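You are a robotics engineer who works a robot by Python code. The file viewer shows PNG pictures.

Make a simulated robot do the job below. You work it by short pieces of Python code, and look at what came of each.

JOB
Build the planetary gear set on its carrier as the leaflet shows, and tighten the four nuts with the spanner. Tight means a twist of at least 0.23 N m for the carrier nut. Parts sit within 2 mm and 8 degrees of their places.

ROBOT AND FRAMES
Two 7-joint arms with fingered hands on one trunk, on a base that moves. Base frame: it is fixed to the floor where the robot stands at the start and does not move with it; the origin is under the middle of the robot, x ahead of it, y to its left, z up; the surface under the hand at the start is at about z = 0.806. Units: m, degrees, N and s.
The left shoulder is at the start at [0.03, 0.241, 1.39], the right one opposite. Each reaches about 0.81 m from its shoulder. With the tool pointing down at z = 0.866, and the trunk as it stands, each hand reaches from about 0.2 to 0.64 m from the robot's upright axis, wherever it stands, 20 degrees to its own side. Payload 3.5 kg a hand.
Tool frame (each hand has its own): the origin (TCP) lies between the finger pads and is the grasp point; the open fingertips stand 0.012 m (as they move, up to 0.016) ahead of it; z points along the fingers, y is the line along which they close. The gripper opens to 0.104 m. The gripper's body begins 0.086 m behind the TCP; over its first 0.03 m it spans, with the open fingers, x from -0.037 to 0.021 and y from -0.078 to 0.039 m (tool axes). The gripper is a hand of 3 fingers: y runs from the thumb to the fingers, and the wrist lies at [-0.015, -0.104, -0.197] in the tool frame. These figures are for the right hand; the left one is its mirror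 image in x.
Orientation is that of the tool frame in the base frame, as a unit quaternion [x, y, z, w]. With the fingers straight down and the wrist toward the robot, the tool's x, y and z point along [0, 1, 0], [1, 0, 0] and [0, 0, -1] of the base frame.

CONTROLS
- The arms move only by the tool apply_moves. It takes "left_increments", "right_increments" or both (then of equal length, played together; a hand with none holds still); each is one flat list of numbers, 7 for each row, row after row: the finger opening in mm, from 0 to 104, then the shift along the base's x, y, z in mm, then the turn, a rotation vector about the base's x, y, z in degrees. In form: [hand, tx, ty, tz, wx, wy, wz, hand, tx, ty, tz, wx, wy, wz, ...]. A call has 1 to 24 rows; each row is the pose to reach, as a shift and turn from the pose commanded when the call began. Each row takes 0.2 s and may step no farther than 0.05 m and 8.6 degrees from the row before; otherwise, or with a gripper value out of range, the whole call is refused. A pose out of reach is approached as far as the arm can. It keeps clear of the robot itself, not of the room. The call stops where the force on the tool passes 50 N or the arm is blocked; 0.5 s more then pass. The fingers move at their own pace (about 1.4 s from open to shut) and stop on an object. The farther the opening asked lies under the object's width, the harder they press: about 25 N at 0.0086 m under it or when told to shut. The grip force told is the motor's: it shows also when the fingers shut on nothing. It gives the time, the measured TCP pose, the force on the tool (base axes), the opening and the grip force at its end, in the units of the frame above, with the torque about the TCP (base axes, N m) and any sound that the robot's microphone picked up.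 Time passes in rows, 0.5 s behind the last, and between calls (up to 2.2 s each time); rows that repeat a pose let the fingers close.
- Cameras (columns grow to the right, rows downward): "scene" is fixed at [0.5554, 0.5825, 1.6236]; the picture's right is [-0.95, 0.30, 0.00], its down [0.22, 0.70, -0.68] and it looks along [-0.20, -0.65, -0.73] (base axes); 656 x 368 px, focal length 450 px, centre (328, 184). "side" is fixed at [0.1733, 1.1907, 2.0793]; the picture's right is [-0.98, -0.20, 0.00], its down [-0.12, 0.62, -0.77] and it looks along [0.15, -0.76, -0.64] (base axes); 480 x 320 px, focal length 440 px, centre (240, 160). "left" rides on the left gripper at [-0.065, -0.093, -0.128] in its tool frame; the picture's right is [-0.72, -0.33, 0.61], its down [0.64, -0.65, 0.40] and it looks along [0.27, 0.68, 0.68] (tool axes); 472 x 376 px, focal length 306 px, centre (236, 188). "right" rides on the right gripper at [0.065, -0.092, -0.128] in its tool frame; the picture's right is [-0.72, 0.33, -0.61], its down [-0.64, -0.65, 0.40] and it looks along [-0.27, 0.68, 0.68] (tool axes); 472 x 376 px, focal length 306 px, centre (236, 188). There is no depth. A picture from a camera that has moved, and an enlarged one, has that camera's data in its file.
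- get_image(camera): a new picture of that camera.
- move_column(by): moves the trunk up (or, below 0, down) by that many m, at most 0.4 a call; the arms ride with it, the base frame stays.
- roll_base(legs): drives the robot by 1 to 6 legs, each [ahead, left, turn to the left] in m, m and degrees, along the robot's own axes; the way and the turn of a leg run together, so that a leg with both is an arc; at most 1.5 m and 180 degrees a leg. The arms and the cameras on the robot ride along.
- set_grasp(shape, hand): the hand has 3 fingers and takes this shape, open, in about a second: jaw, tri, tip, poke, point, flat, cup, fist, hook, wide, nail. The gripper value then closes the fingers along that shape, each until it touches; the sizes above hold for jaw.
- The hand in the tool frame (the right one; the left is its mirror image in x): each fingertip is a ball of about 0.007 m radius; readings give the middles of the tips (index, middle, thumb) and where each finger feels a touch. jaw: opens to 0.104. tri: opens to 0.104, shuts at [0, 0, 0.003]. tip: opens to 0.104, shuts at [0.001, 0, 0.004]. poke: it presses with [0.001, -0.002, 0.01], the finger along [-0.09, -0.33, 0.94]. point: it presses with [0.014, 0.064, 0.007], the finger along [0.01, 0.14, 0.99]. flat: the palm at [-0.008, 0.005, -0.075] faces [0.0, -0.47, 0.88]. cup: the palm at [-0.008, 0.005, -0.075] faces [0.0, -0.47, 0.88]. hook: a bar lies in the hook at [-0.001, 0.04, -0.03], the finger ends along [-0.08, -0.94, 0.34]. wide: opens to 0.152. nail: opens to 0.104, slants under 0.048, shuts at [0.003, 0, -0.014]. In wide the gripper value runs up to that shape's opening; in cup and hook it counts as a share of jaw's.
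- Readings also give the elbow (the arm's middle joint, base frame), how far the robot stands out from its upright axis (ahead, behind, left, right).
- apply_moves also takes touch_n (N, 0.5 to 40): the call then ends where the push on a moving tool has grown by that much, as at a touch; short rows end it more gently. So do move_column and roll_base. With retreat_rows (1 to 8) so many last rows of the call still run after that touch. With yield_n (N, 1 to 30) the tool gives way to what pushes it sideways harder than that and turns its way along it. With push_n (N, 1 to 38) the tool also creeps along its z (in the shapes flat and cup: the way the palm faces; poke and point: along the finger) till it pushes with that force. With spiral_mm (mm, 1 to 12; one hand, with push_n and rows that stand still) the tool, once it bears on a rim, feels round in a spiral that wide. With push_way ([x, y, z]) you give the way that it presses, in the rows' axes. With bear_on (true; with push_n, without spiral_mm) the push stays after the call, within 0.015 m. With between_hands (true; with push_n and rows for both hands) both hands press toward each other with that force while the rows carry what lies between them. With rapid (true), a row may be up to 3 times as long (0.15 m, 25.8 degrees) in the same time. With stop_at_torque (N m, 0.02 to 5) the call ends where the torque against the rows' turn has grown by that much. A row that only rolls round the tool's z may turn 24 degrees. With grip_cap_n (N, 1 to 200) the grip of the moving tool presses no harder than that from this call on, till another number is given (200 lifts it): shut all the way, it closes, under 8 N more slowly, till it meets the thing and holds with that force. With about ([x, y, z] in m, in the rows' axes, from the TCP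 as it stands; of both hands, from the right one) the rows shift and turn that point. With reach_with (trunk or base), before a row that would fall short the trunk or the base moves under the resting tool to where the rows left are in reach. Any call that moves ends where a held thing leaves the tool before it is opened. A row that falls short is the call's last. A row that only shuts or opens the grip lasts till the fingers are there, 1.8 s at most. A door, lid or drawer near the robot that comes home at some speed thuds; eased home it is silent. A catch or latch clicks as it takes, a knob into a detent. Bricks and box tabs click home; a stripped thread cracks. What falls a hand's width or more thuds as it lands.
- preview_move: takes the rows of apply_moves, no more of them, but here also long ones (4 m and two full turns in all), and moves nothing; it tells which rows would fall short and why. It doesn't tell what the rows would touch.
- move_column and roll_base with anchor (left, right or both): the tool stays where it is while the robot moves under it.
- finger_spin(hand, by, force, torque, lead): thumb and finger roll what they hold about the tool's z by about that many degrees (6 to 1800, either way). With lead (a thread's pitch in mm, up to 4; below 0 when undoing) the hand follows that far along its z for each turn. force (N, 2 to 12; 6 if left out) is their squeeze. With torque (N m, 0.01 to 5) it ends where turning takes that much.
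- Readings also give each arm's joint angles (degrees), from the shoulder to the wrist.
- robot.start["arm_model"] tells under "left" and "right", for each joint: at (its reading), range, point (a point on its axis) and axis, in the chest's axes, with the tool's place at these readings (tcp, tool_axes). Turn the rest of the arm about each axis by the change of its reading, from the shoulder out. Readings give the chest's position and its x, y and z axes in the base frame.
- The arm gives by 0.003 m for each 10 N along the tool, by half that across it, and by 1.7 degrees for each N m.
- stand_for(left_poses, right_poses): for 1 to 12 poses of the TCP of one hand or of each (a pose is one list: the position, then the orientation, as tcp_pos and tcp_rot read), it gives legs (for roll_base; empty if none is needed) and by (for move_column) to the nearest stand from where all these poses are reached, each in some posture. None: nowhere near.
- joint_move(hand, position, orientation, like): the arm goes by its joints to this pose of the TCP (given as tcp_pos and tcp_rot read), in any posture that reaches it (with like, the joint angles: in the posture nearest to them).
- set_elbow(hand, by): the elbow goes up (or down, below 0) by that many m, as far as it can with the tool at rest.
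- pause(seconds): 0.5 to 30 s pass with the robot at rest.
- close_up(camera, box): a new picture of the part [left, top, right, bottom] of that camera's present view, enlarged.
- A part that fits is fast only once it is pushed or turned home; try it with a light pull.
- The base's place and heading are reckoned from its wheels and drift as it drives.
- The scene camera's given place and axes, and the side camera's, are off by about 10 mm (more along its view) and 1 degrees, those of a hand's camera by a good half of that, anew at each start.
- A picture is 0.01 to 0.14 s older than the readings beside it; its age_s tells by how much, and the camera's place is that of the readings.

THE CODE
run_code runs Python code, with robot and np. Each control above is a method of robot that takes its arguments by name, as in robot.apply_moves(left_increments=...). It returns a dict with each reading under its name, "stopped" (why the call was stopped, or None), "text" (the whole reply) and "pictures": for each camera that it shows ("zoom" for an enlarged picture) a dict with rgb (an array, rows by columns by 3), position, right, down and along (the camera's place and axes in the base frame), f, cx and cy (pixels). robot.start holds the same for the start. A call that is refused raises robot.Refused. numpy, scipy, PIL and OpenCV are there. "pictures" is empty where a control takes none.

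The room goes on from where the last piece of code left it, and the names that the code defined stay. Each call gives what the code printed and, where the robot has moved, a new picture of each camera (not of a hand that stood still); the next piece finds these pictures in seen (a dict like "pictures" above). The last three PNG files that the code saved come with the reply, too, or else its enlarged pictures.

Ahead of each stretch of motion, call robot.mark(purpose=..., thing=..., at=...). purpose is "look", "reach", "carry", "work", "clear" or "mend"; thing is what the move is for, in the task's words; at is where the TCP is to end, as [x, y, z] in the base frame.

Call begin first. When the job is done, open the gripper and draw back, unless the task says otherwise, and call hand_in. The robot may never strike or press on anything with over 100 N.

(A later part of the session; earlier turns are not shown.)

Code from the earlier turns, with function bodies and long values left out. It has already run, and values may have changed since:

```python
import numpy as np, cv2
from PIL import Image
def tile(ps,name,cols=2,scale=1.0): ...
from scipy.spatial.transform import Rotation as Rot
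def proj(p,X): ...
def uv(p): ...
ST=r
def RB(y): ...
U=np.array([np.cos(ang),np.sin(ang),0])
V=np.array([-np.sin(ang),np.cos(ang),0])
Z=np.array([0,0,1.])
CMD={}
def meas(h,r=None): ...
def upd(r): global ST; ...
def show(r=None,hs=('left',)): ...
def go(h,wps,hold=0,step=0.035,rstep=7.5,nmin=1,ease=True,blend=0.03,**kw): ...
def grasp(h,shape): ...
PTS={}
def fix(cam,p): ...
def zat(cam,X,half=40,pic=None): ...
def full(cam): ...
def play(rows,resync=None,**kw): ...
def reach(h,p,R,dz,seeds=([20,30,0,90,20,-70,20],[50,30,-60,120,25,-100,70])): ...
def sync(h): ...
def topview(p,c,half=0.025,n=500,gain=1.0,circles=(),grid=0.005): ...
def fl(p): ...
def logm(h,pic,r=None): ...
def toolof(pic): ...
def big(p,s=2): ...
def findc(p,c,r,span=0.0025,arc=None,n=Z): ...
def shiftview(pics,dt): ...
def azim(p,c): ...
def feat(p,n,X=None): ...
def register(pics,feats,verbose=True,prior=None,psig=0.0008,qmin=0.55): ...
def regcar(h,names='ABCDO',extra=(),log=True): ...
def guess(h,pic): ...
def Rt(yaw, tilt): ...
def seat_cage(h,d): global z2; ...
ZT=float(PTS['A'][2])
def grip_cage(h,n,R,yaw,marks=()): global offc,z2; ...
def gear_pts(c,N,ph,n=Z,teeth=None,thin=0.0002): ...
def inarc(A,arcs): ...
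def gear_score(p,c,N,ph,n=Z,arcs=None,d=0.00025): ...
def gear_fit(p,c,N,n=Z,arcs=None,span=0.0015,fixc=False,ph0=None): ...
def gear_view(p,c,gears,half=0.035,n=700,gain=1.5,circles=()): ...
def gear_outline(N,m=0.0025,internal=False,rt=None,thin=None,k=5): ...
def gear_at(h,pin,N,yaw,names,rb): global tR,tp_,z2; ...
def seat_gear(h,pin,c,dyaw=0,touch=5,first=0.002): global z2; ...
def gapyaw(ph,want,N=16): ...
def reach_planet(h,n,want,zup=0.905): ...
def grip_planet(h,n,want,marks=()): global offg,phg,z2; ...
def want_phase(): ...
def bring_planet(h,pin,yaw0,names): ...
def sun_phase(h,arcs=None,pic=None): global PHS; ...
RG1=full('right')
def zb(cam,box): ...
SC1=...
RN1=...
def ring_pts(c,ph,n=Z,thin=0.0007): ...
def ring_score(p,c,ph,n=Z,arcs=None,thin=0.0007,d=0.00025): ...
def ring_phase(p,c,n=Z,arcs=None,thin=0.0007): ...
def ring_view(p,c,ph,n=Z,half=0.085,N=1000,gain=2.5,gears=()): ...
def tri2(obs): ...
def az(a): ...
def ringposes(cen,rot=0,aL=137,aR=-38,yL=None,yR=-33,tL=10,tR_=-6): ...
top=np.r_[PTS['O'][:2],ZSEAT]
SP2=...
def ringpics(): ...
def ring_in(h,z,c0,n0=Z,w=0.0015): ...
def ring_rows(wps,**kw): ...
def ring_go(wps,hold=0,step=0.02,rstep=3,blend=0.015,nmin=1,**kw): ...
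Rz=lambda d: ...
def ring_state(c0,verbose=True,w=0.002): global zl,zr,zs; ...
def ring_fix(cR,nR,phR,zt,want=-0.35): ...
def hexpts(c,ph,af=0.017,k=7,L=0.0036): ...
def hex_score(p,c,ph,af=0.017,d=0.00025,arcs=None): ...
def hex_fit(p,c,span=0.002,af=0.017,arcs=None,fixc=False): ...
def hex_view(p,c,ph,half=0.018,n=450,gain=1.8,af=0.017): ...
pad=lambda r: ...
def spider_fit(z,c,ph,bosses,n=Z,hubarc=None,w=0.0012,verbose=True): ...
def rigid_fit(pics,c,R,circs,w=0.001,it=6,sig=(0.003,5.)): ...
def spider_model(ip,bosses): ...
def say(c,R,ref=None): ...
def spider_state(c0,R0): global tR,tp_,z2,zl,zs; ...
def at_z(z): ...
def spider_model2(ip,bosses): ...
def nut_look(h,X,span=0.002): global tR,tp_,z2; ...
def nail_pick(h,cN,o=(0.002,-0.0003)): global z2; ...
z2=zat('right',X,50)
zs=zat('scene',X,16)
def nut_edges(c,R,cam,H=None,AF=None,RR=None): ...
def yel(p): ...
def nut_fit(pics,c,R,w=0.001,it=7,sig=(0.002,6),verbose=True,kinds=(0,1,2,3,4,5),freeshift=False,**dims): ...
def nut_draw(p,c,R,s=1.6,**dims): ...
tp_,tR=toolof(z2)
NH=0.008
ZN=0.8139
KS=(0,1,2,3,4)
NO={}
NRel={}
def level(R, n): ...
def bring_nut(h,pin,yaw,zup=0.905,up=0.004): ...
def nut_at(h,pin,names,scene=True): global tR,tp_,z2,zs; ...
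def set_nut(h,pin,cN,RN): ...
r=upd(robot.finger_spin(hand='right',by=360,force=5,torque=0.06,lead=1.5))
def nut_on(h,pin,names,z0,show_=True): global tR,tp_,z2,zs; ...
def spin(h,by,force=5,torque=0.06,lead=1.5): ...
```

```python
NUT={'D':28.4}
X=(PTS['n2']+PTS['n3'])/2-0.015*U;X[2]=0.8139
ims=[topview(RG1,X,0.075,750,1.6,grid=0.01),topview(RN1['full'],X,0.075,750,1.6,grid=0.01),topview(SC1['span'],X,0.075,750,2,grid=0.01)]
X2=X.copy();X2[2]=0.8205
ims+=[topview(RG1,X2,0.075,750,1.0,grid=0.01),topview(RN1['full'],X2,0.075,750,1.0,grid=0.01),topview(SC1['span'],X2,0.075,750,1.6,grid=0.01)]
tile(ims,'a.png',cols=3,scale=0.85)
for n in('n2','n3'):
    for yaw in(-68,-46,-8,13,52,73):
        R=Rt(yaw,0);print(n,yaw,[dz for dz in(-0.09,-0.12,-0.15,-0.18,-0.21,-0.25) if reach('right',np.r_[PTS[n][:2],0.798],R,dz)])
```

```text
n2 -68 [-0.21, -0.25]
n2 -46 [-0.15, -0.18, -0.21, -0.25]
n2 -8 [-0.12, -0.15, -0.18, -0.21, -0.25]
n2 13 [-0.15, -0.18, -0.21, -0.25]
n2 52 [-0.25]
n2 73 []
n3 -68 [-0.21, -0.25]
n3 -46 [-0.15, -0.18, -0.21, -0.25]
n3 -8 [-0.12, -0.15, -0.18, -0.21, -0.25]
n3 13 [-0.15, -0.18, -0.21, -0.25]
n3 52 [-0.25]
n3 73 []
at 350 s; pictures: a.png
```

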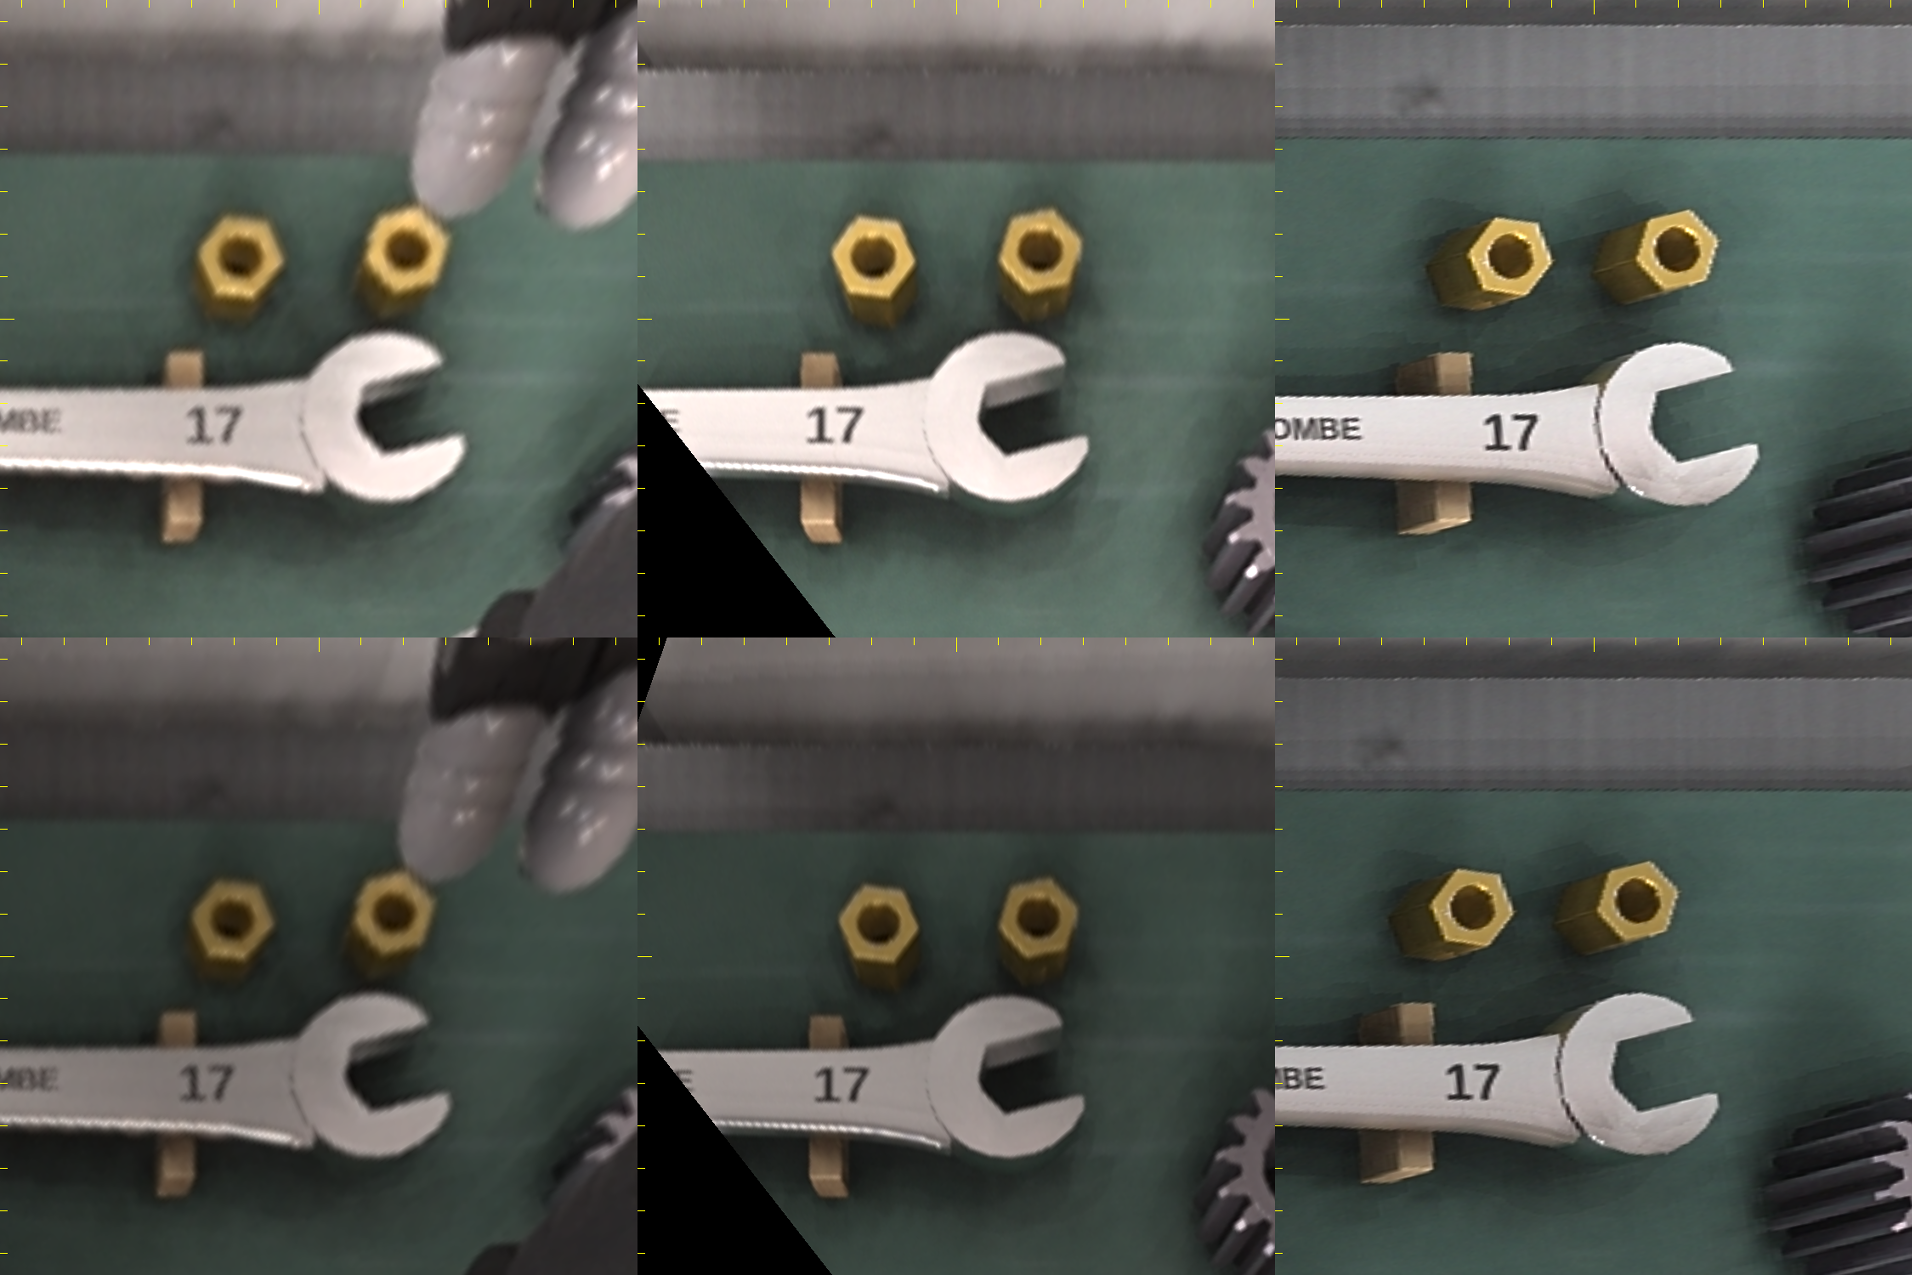

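```python
X=(PTS['n2']+PTS['n3'])/2+0.03*V;ims=[]
for z_ in(0.801,):
    X[2]=z_;ims+=[topview(p,X+0.04*U,0.06,600,2.0,grid=0.01) for p in(RG1,RN1['full'],SP2['full'])]
zs=zb('scene',[150,40,300,124]);ims+=[topview(zs,X+0.04*U,0.06,600,2.5,grid=0.01),zs['rgb']]
zd=zb('side',[200,60,330,147]);ims.append(zd['rgb'])
tile(ims,'a.png',cols=3,scale=0.9)
```

```text
at 350 s; pictures: a.png
```

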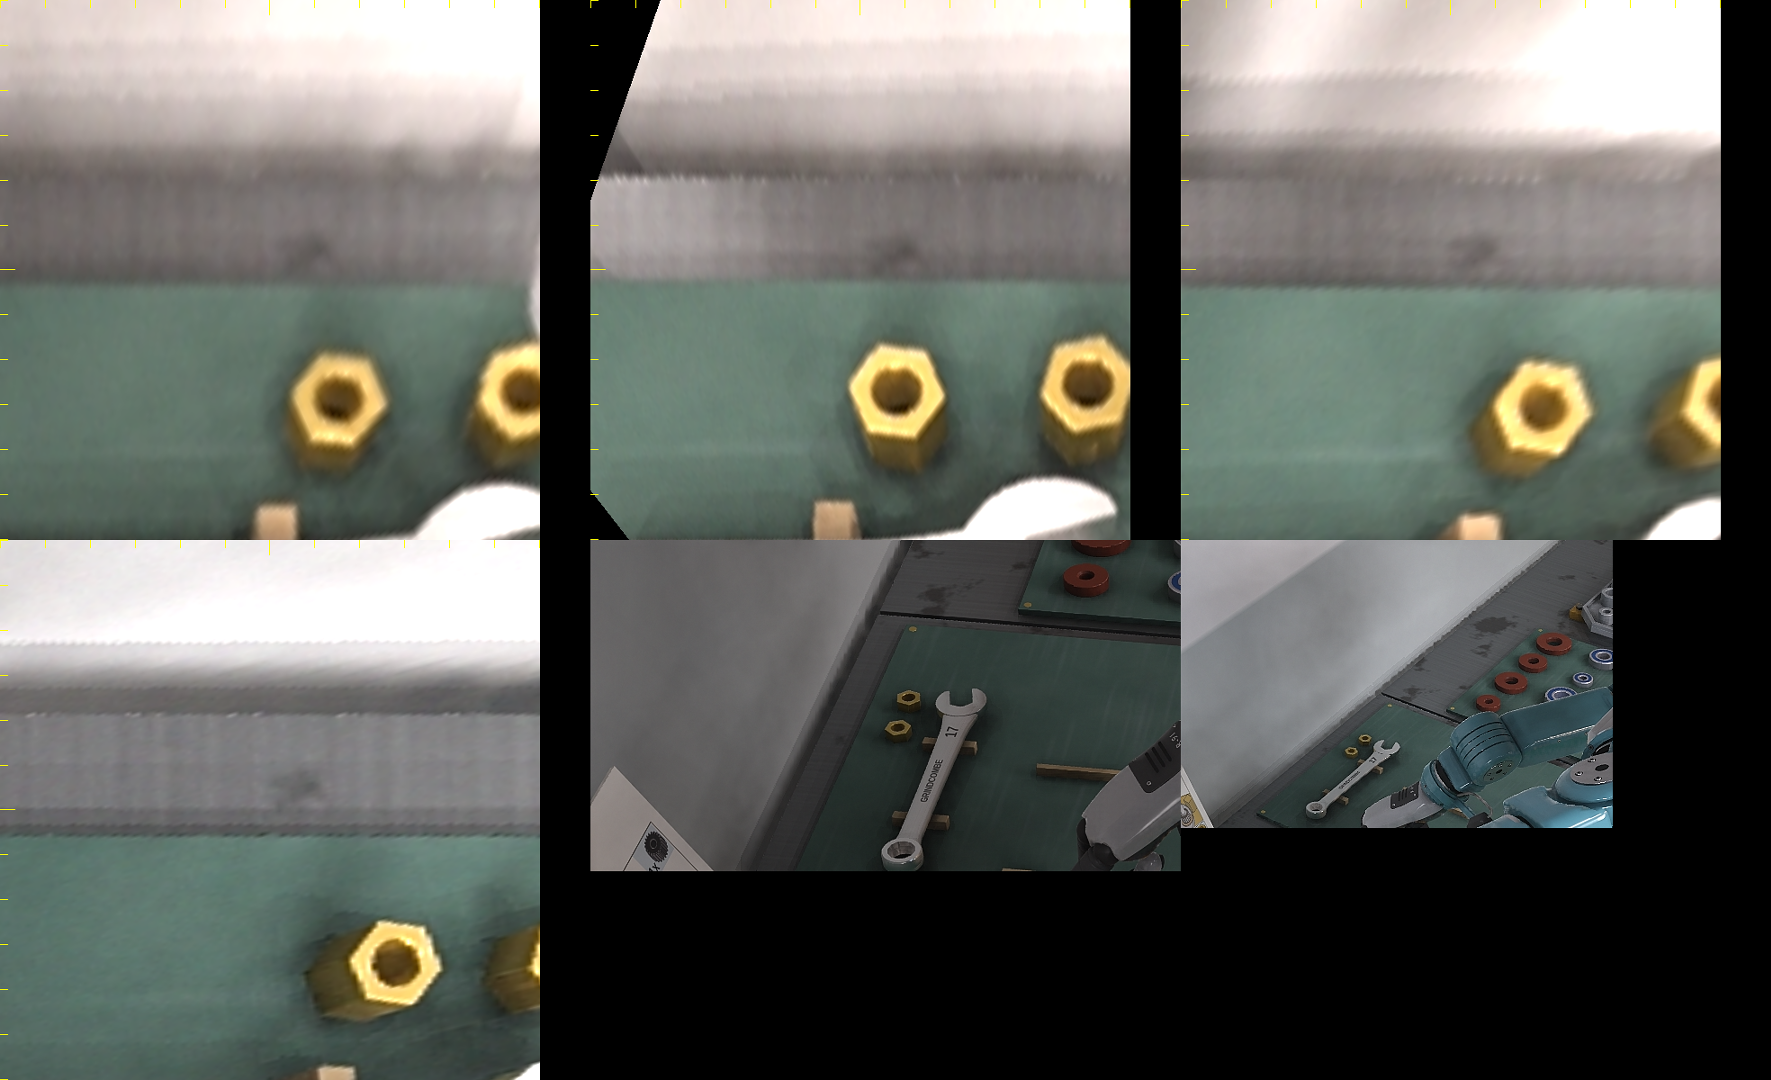

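```python
DZ=(-0.09,-0.13,-0.16,-0.19,-0.22)
def rr_(h,p,yaw,tilt=0): return [dz for dz in DZ if reach(h,p,Rt(yaw,tilt),dz)]
print('n2',rr_('right',np.r_[PTS['n2'][:2],0.797],-56),'n3',rr_('right',np.r_[PTS['n3'][:2],0.797],-63))
for h,pin,yaws in(('left','C',(-60,-90)),('left','A',(0,-30)),('left','B',(-60,-90)),('right','A',(0,25,-25)),('right','B',(60,90)),('right','C',(60,90))):
    for y in yaws: print(h,pin,y,rr_(h,np.r_[PTS[pin][:2],0.862],y),rr_(h,np.r_[PTS[pin][:2],0.90],y))
print('n1',rr_('left',np.r_[PTS['n1'][:2],0.797],-61.5))
```

```text
n2 [-0.19, -0.22] n3 [-0.19, -0.22]
left C -60 [-0.09, -0.13, -0.16, -0.19, -0.22] [-0.09, -0.13, -0.16, -0.19, -0.22]
left C -90 [-0.09, -0.13, -0.16, -0.19, -0.22] [-0.09, -0.13, -0.16, -0.19, -0.22]
left A 0 [-0.09, -0.13, -0.16, -0.19, -0.22] [-0.09, -0.13, -0.16, -0.19, -0.22]
left A -30 [-0.09, -0.13, -0.16, -0.19, -0.22] [-0.09, -0.13, -0.16, -0.19, -0.22]
left B -60 [-0.09, -0.13, -0.16, -0.19, -0.22] [-0.09, -0.13, -0.16, -0.19, -0.22]
left B -90 [-0.09, -0.13, -0.16, -0.19, -0.22] [-0.09, -0.13, -0.16, -0.19, -0.22]
right A 0 [-0.09, -0.13, -0.16, -0.19, -0.22] [-0.09, -0.13, -0.16, -0.19, -0.22]
right A 25 [-0.09, -0.13, -0.16, -0.19, -0.22] [-0.09, -0.13, -0.16, -0.19, -0.22]
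right A -25 [-0.09, -0.13, -0.16, -0.19, -0.22] [-0.09, -0.13, -0.16, -0.19, -0.22]
right B 60 [-0.09, -0.13, -0.16, -0.19, -0.22] [-0.09, -0.13, -0.16, -0.19, -0.22]
right B 90 [-0.09, -0.13, -0.16, -0.19, -0.22] [-0.09, -0.13, -0.16, -0.19, -0.22]
right C 60 [-0.09, -0.13, -0.16, -0.19, -0.22] [-0.09, -0.13, -0.16, -0.19, -0.22]
right C 90 [-0.09, -0.13, -0.16, -0.19, -0.22] [-0.09, -0.13, -0.16, -0.19, -0.22]
n1 [-0.09, -0.13, -0.16, -0.19, -0.22]
at 350 s; pictures: none, as the robot has not moved
```

```python
B0=np.array([-0.0093,-0.0385,0]);UVP=lambda u,v,z:B0+u*U+v*V+z*Z
w=UVP(0.56,-0.27,0.885);robot.mark(purpose="clear",thing="nut",at=fl(w))
p0=CMD['right']['p'];go('right',[(np.r_[p0[:2],0.895],None,None),(w,Rt(-30,0),26)],step=0.04,blend=0.015);show(hs=('right',))
cN,phN=nut_look('left',np.r_[PTS['n1'][:2],ZN])
robot.mark(purpose="reach",thing="nut",at=fl(np.r_[cN[:2],0.799]))
grasp('left','nail')
def nail_down(h,cN,yaw,g=28,zend=0.8048):
    CMD[h].update(p=tp_.copy(),R=tR);R=Rt(yaw,0);tgt=np.r_[cN[:2],zend]-R.apply([0.002 if h=='right' else -0.002,-0.0005,0])
    go(h,[(np.r_[tgt[:2],max(0.824,min(0.835,tp_[2]-0.004))],R,g),(tgt,R,g)],step=0.014,blend=0.01,hold=1);show(hs=(h,))
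nail_down('left',cN,phN-120)
cN,phN=nut_look('left',cN);z3=zat('left',cN,75);Image.fromarray(big(z3,1.6)).save('a.png')
```

```text
t 352.7 stopped: None
  right [ 0.393  -0.5117  0.8851] tilt/yaw [  0.09  -0.08 -30.1 ] cmd-meas mm [ 0.3 -0.5 -0.1] F [-0.4, -0.4, -0.4] T [-0.01, -0.03, -0.02] open 0.0277 grip 0.0
   tips [[0.0021, 0.0205, -0.0143], [-0.0088, -0.0035, -0.0469], [0.0018, -0.0204, -0.0146]] q [39.3, 29.1, -45.0, 83.2, 10.2, -76.9, 67.2]
   | right joints allow a turn about the tool's z of: [70.0, -110.0]
nut [ 0.4743 -0.0331  0.8139] moved [-0.1  0.7  0. ] ph 0.3 25.0 in tool [-0.0116  0.0204  0.0813]
t 356.5 stopped: None
  left [ 0.4746 -0.0348  0.8056] tilt/yaw [  -0.22   -0.24 -119.84] cmd-meas mm [ 0.5 -0.2 -0.8] F [-0.7, -0.4, -0.9] T [0.01, 0.01, -0.01] open 0.0281 grip 0.1
   tips [[-0.002, 0.02, -0.0142], [0.0095, -0.0036, -0.0477], [-0.0023, -0.0212, -0.0142]] q [61.4, 27.9, -91.0, 49.0, 118.0, -68.9, -113.2]
   | left joints allow a turn about the tool's z of: [40.0, -50.0]
nut [ 0.4745 -0.0344  0.8139] moved [ 0.2 -1.2  0. ] ph 59.3 22.0 in tool [-0.0011  0.0004 -0.0078]
at 357 s; pictures: scene, right, left, side, a.png
```

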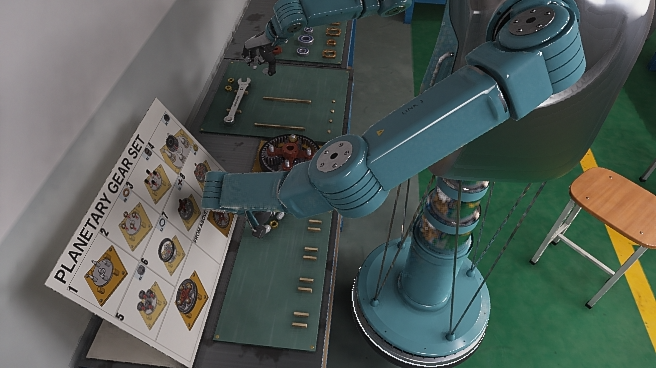

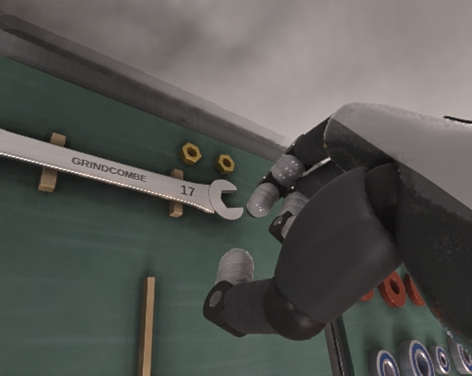

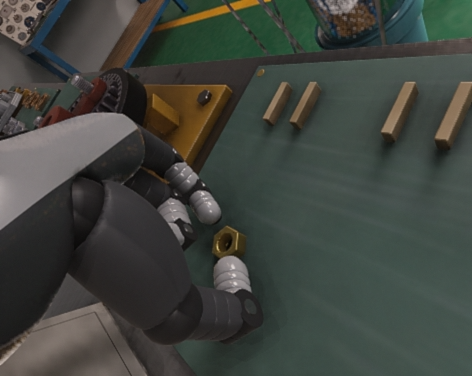

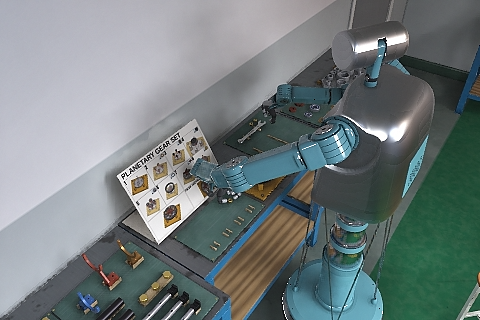

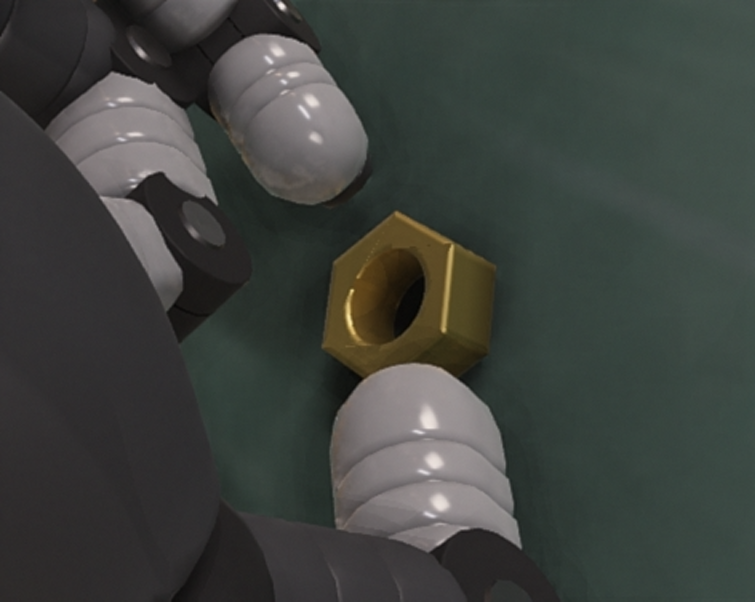

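```python
nail_pick('left',cN)
def lift_nut(h,pin):
    global z2,tp_,tR
    robot.mark(purpose="carry",thing="nut",at=fl(np.r_[PTS[pin][:2],0.865]))
    p1=CMD[h]['p'];play({h:[(p1+[0,0,d],CMD[h]['R'],0) for d in(0.004,0.012,0.020,0.026)]});show(hs=(h,))
    X=meas(h)[0]+[0,0,0.012];z2=zat(h,X,50);logm(h,z2);tp_,tR=toolof(z2);c0=tp_+tR.apply([0.002 if h=='right' else -0.002,-0.0005,-0.015])
    y=(tR*RB(0).inv()).as_euler('xyz',degrees=True)[2]
    c_,R_=nut_fit([z2],c0,Rz(y),w=0.0015,sig=(0.001,8),kinds=KS);say(c_,R_,c0);NO[h]=tR.inv().apply(c_-tp_);NRel[h]=tR.inv()*R_;print('tool',NO[h])
    Image.fromarray(nut_draw(z2,c_,R_)).save('b.png')
if 0.009<ST['left_opening']<0.019: lift_nut('left','C')
```

```text
t 357.7 stopped: None
  left [ 0.4747 -0.0367  0.7998] tilt/yaw [  -0.22   -0.24 -119.69] cmd-meas mm [0. 0. 0.] F [0.2, -0.1, 1.9] T [-0.02, 0.0, -0.01] open 0.0293 grip 0.1
   tips [[-0.0025, 0.0212, -0.0138], [0.0095, -0.0036, -0.0477], [-0.0023, -0.0212, -0.0142]] q [60.7, 26.5, -90.7, 46.3, 118.1, -69.2, -114.6]
   | left_mean force: [-0.13, 0.31, 0.09]
   | left_touch: [[-0.0063, 0.0172, -0.0064], -, -]
   | right_mean force: [-0.12, 0.34, 0.27]
   | left joints allow a turn about the tool's z of: [30.0, -50.0]
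t 359.2 stopped: None
  left [ 0.4745 -0.0367  0.7996] tilt/yaw [  -0.22   -0.24 -119.69] cmd-meas mm [0. 0. 0.] F [-0.3, 0.3, 3.3] T [-0.03, 0.04, -0.03] open 0.0137 grip 5.5
   tips [[-0.0031, 0.0125, -0.0134], [0.0087, -0.0042, -0.0511], [-0.0036, -0.0155, -0.0152]] q [60.6, 26.4, -90.6, 46.1, 118.1, -69.3, -114.7]
   | left_mean force: [-0.82, -0.42, 3.03]
   | left_touch: [[-0.0033, 0.0106, -0.0099], -, [-0.0025, -0.0098, -0.0134]]
   | right_mean force: [-0.11, -0.06, -0.07]
   | left joints allow a turn about the tool's z of: [30.0, -50.0]
t 360.4 stopped: None
  left [ 0.4757 -0.0354  0.8237] tilt/yaw [  -0.22   -0.13 -119.69] cmd-meas mm [-1.2 -1.3  1.9] F [0.1, -0.2, -1.2] T [0.02, 0.01, -0.02] open 0.0121 grip 4.9
   tips [[-0.0028, 0.0133, -0.0128], [0.0091, -0.0043, -0.0562], [-0.0036, -0.0155, -0.0152]] q [62.7, 30.4, -90.4, 54.1, 116.8, -69.2, -109.8]
   | left_touch: [[-0.0027, 0.0079, -0.0131], -, [-0.0018, -0.0087, -0.0141]]
   | left joints allow a turn about the tool's z of: [80.0, -50.0]
  pts [80] inl 66 med 0.048
c [ 0.4744 -0.0336  0.8372] off u,v -1.51 0.38 tilt [-2.3  -1.93] yaw -119.95
tool [-0.0035 -0.0001 -0.0144]
at 360 s; pictures: scene, left, side, a.png, b.png
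```

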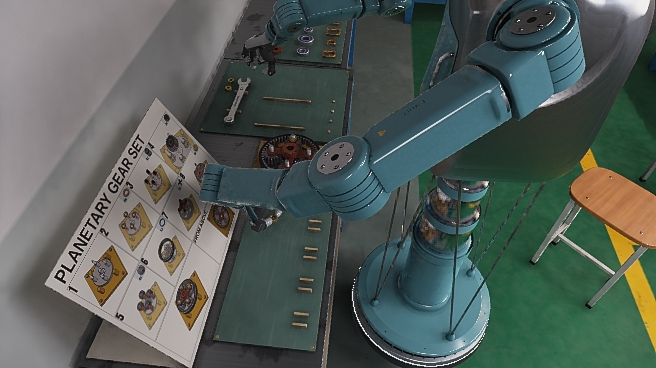

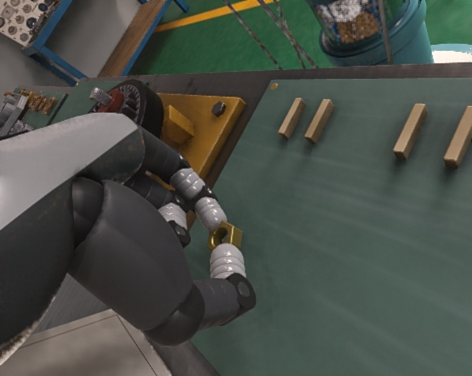

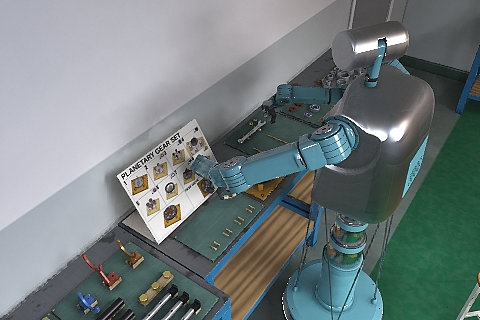

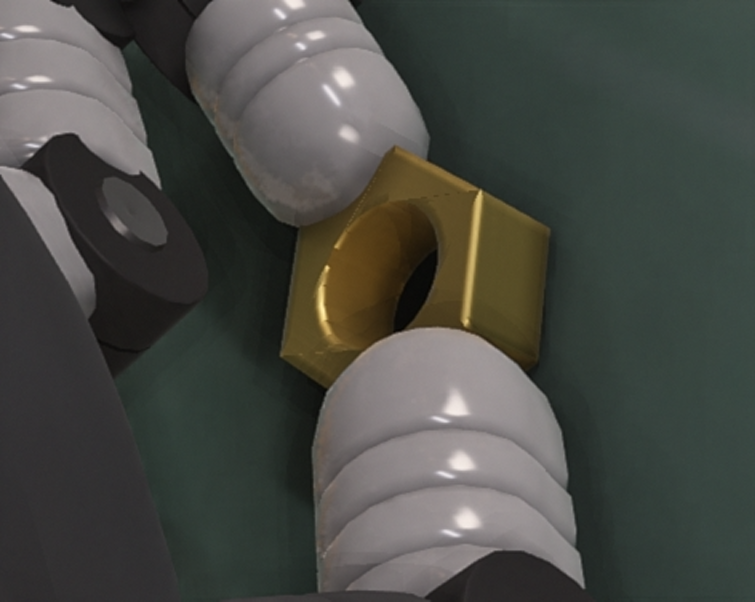

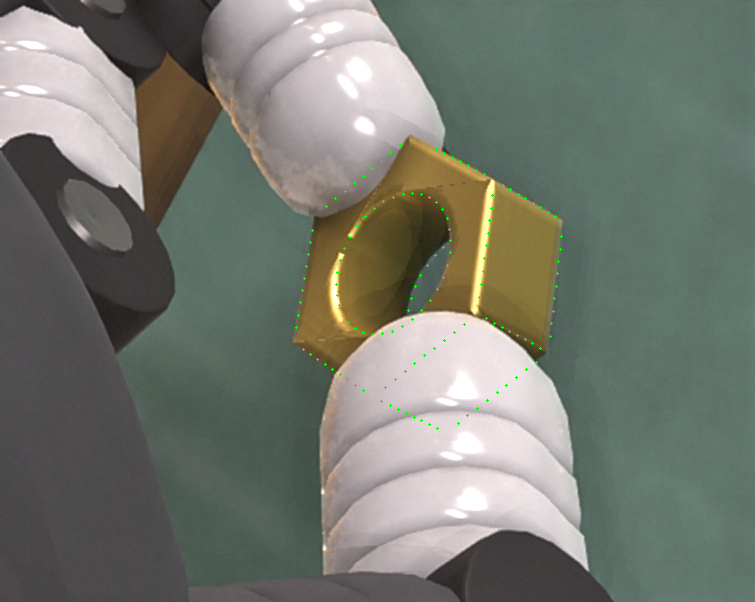

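```python
CMD['left'].update(p=tp_.copy(),R=tR)
bring_nut('left','C',-90,zup=0.893);Image.fromarray(big(full('left'))).save('b.png')
cN,RN=nut_at('left','C',['B','A','dotR_nl'])
```

```text
t 362.5 stopped: None
  left [ 0.3514 -0.1749  0.8791] tilt/yaw [ -2.12  -2.24 -89.85] cmd-meas mm [ 2.2 -0.7  0.1] F [-0.7, 0.9, 0.5] T [-0.01, 0.0, 0.03] open 0.0121 grip 4.7
   tips [[-0.0028, 0.0133, -0.0128], [0.0091, -0.0043, -0.0562], [-0.0036, -0.0155, -0.0152]] q [70.0, 29.9, -102.1, 93.6, 90.8, -33.1, -35.3]
   | left_touch: [[-0.0033, 0.0082, -0.013], -, [-0.003, -0.0085, -0.0159]]
   | left joints allow a turn about the tool's z of: [150.0, 0.0]
  skip [ 0.433 -0.21   0.882] 0.33 6.5
  skip [ 0.41  -0.151  0.882] 0.54 13.8
  skip [ 0.244 -0.26   0.806] 0.42 3.4
view shift mm [0. 0. 0.] resid [] []
true tcp [ 0.3521 -0.1752  0.8794] cmd-true mm [ 1.58 -0.36 -0.24] fk-true [0.3 0.8 1. ]
  pts [86] inl 70 med 0.047
c [ 0.3495 -0.1721  0.8952] off u,v -2.02 0.68 tilt [ 1.65 -0.98] yaw -90.93
  bottom over stud top 5.58 tool [-0.0039 -0.0011 -0.0157]
at 363 s; pictures: scene, left, side, b.png, a.png
```

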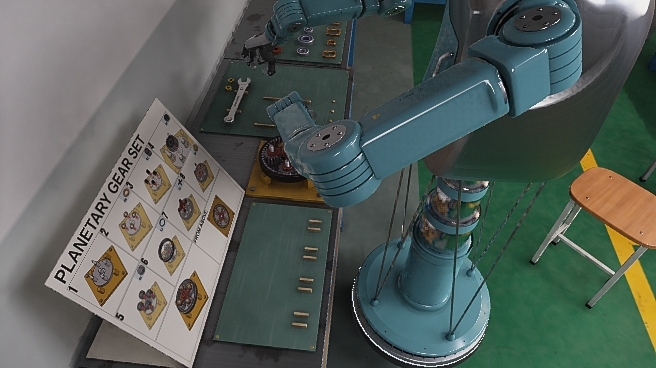

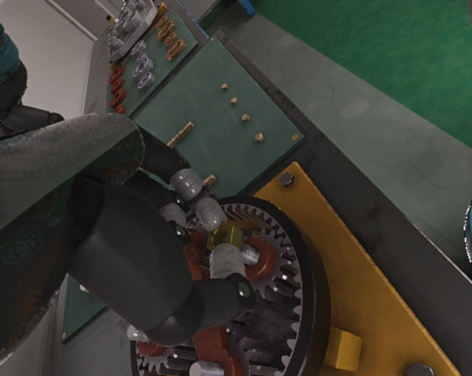

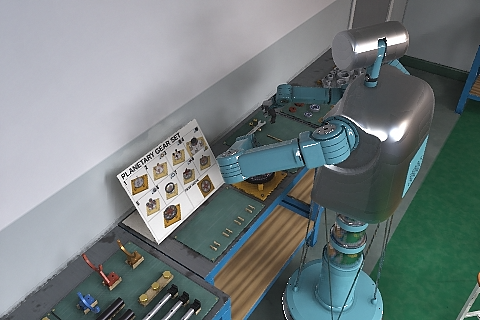

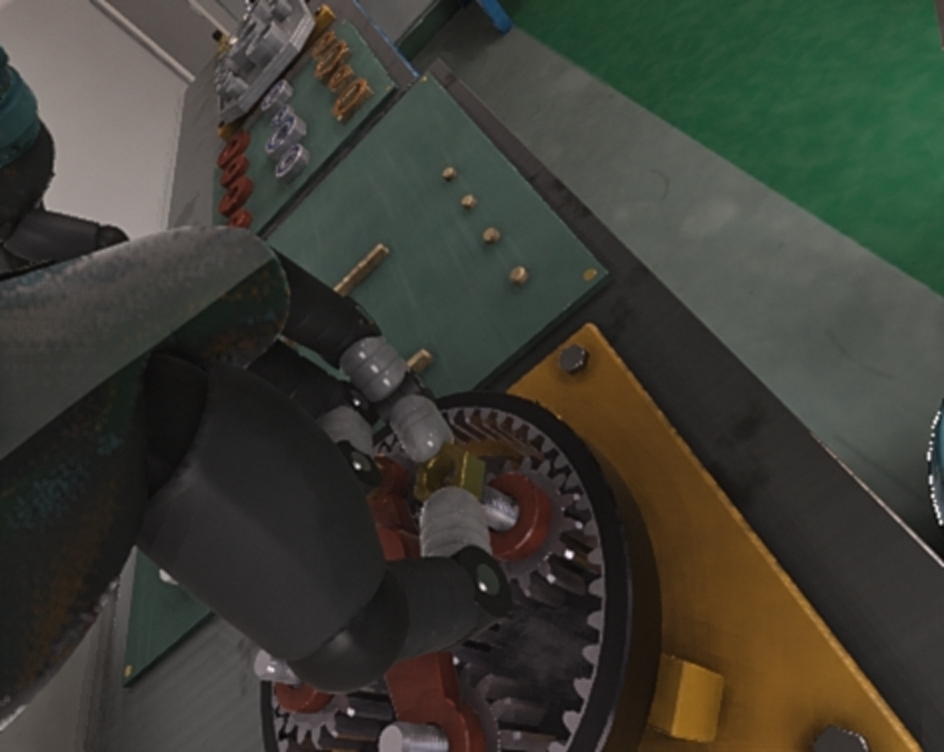

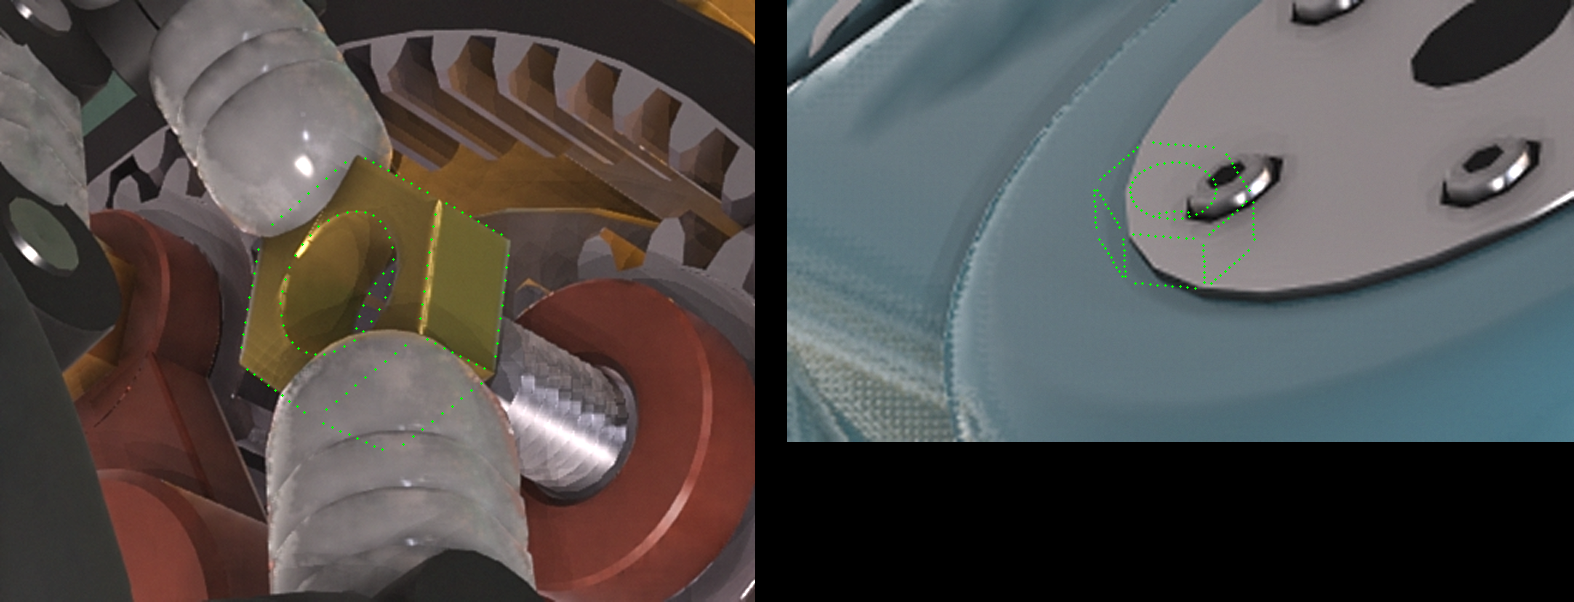

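```python
ZB=0.8677
def reg2(h,extra,pins=(),studs=(),dots=(),ringarc=None,verbose=True):
    pics=[];feats=[]
    for n in studs: z=zat(h,PTS[n],40);pics.append(z);feats.append(feat(z,n))
    for n in dots: z=zat(h,PTS[n],40);pics.append(z);feats.append(feat(z,n))
    for n,arc in pins: X=np.r_[PTS[n][:2],ZB];z=zat(h,X,50);pics.append(z);feats.append((z,X,0.01245,arc))
    if ringarc:
        z=zat(h,top+0.05*az(np.mean(ringarc[0])),130);pics.append(z);feats.append((z,PTS['ring'],0.06879,ringarc))
    logm(h,pics[0])
    for e in extra: e['position']=pics[0]['position'].copy();e.pop('pos0',None)
    register(pics+list(extra),feats,prior=guess(h,pics[0]),qmin=0.45,verbose=verbose)
    p,R=toolof(pics[0]);print('true tcp',p,'cmd-true mm',((CMD[h]['p']-p)*1e3).round(2));return p,R
def nut_held(h,pin,ztool=-0.0148,**kw):
    global z2,tp_,tR
    X=meas(h)[0]+CMD[h]['R'].apply(NO[h]);z2=zat(h,X-[0,0,0.004],50);tp_,tR=reg2(h,[z2],**kw)
    c_,R_=nut_fit([z2],tp_+tR.apply(NO[h]),tR*NRel[h],w=0.001,sig=(0.0007,6),kinds=KS)
    cam=fix(h,z2)['position'];a=tR.inv().apply(c_-tp_);b=tR.inv().apply(cam-tp_);zt=0.3*a[2]+0.7*ztool;a=a+(b-a)*(zt-a[2])/(b[2]-a[2]);c_=tp_+tR.apply(a)
    say(c_,R_,PTS[pin]);print('  bottom over stud top',round((c_[2]-NH-ZT)*1e3,2),'tool',a.round(4));Image.fromarray(nut_draw(z2,c_,R_)).save('a.png');return c_,R_
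KL=dict(pins=[('C',[(100,250)])],studs=['A'],dots=['dotR_nl'],ringarc=[(110,240)])
cN,RN=nut_held('left','C',**KL)
```

```text
skip [ 0.244 -0.26   0.806] 0.33 3.4
  skip [ 0.392 -0.192  0.859] 0.45 15.6
view shift mm [ 0.57 -1.59  1.2 ] resid [-0.   0.  -0.1  0.1] [(0.54, 14.0), (0.5, 14.5)]
true tcp [ 0.3526 -0.1768  0.8806] cmd-true mm [ 1.01  1.23 -1.43]
  pts [74] inl 58 med 0.046
c [ 0.3502 -0.1744  0.8957] off u,v -0.46 -1.1 tilt [ 2.11 -0.3 ] yaw -91.48
  bottom over stud top 6.13 tool [-0.0035 -0.0005 -0.0151]
at 363 s; pictures: a.png
```

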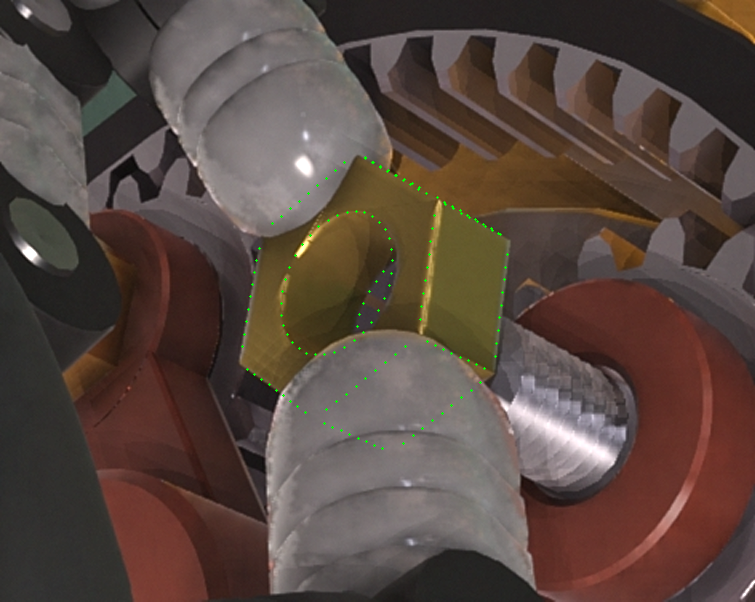

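```python
def ov(p,circs,s=1.6,gain=1.5,step=8):
    q=fix(p['cam'],p);im=np.clip(big(p,s).astype(float)*gain,0,255).astype(np.uint8).copy()
    for c_,r_ in circs:
        for x in proj(q,np.array([c_+r_*az(a) for a in np.arange(0,360,step if r_<0.03 else 2)])): cv2.circle(im,(int(round(x[0]*s-.5)),int(round(x[1]*s-.5))),1,(0,255,0),-1)
    return im
def same(z): z['position']=z2['position'].copy();return z
Cc=PTS['C'];za=same(zat('left',np.r_[Cc[:2],0.872],42));zb_=same(zat('left',PTS['A'],42));zc_=same(zat('left',PTS['dotR_nl'],30));zd=same(zat('left',top+0.05*az(170),110))
tile([ov(za,[(np.r_[Cc[:2],ZB],0.01245),(np.r_[Cc[:2],ZB],0.0058),(np.r_[Cc[:2],0.872],0.005),(np.r_[Cc[:2],0.877],0.005)]),ov(zb_,[(PTS['A'],0.00398),(np.r_[PTS['A'][:2],ZB],0.01245)]),ov(zc_,[(PTS['dotR_nl'],0.00315)],step=20),ov(zd,[(PTS['ring'],0.06879),(PTS['ring'],0.075)])],'a.png')
```

```text
at 363 s; pictures: a.png
```

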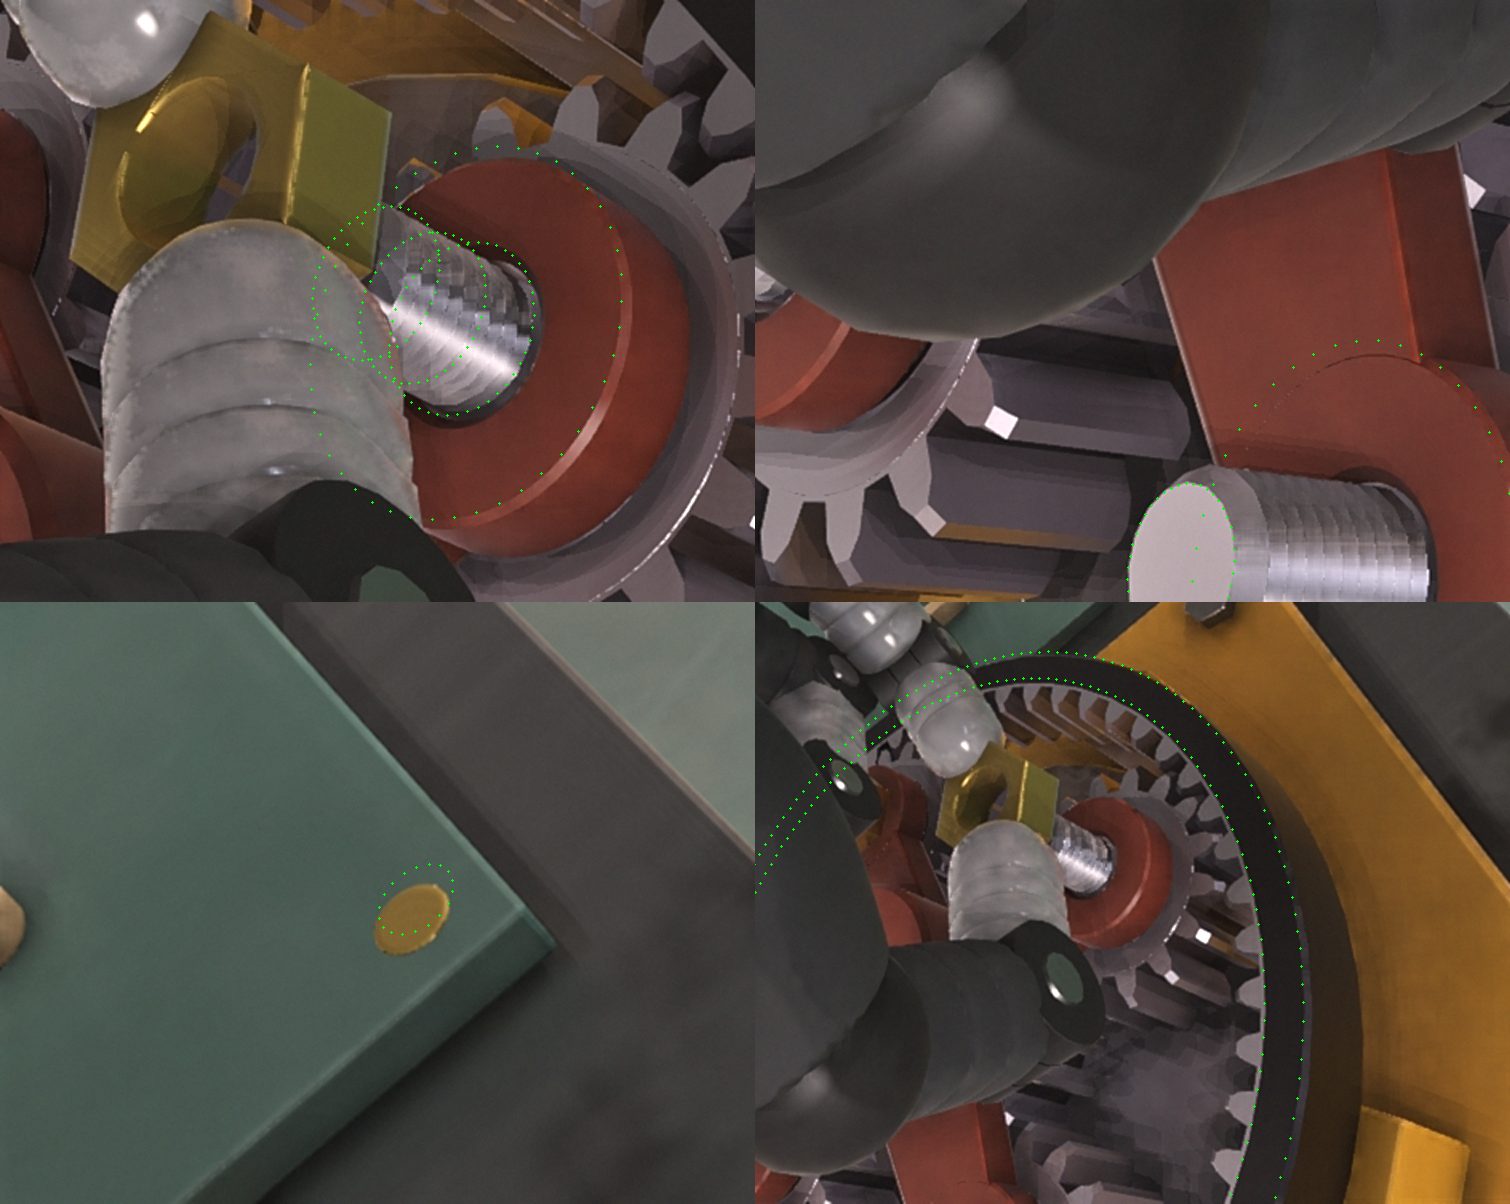

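```python
def reg3(h,extra,pins=(),studs=(),dots=(),ringarc=None,w=0.0022):
    pics=[];circs=[];O=np.array(top)
    def addp(z,X,r,arc):
        pics.append(z)
        for a,b in arc: circs.append((len(pics)-1,np.array(X)-O,r,(a+b)/2-azim(z,X),(b-a)/2))
    for n in studs: addp(zat(h,PTS[n],40),PTS[n],0.00398,[(0,360)])
    for n in dots: addp(zat(h,PTS[n],40),PTS[n],0.00315,[(0,360)])
    for n,arc in pins: X=np.r_[PTS[n][:2],ZB];addp(zat(h,X,50),X,0.0124,arc)
    if ringarc: addp(zat(h,top+0.045*az(np.mean(ringarc[0])),130),PTS['ring'],0.06879,ringarc)
    logm(h,pics[0]);allp=pics+list(extra)
    for e in allp[1:]:
        e['position']=pics[0]['position'].copy()
        for k in('right','down','along'): e[k]=pics[0][k]
    shiftview(allp,guess(h,pics[0])-toolof(pics[0])[0])
    # coarse start from the small marks
    d=[]
    for ip,o,r,s_,hw in circs:
        if r<0.005:
            c1,s=findc(pics[ip],O+o,r,span=0.003)
            if s>8: d.append((ip,o,c1-(O+o)))
    c0=O+(np.mean([x[2] for x in d],0) if d else 0)
    c_,R_,q=rigid_fit(pics,c0,Rot.identity(),circs,w=0.0013,it=8,sig=(0.0012,0.25))
    print('assembly seen at',((c_-O)*1e3).round(2),R_.as_rotvec(degrees=True).round(2),q)
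    for e in allp:
        e['position']=O+R_.inv().apply(np.array(e['position'])-c_)
        for k in('right','down','along'): e[k]=R_.inv().apply(np.array(e[k]))
    p,R=toolof(pics[0]);print('true tcp',p,'cmd-true mm',((CMD[h]['p']-p)*1e3).round(2));reg3.pics=pics;return p,R
reg2=reg3
KL=dict(pins=[('C',[(100,280)])],studs=['A'],dots=['dotR_nl'],ringarc=[(110,280)])
cN,RN=nut_held('left','C',**KL)
P_=reg3.pics
tile([ov(P_[2],[(np.r_[Cc[:2],ZB],0.0124),(np.r_[Cc[:2],ZB],0.0058),(np.r_[Cc[:2],0.872],0.005),(np.r_[Cc[:2],0.877],0.005)]),ov(P_[0],[(PTS['A'],0.00398),(np.r_[PTS['A'][:2],ZB],0.0124)]),ov(P_[1],[(PTS['dotR_nl'],0.00315)],step=20),ov(P_[3],[(PTS['ring'],0.06879),(PTS['ring'],0.075)])],'a.png')
```

```text
assembly seen at [-0.11  1.15 -1.68] [-0.14 -0.45  0.06] [(0.5, -0.01), (0.8, 0.03), (0.5, -0.03), (0.3, 0.04)]
true tcp [ 0.3523 -0.1764  0.8815] cmd-true mm [ 1.3   0.79 -2.27]
  pts [84] inl 68 med 0.047
c [ 0.35   -0.174   0.8966] off u,v -0.73 -0.87 tilt [ 2.17 -0.84] yaw -90.92
  bottom over stud top 6.96 tool [-0.0035 -0.0005 -0.015 ]
at 363 s; pictures: a.png
```

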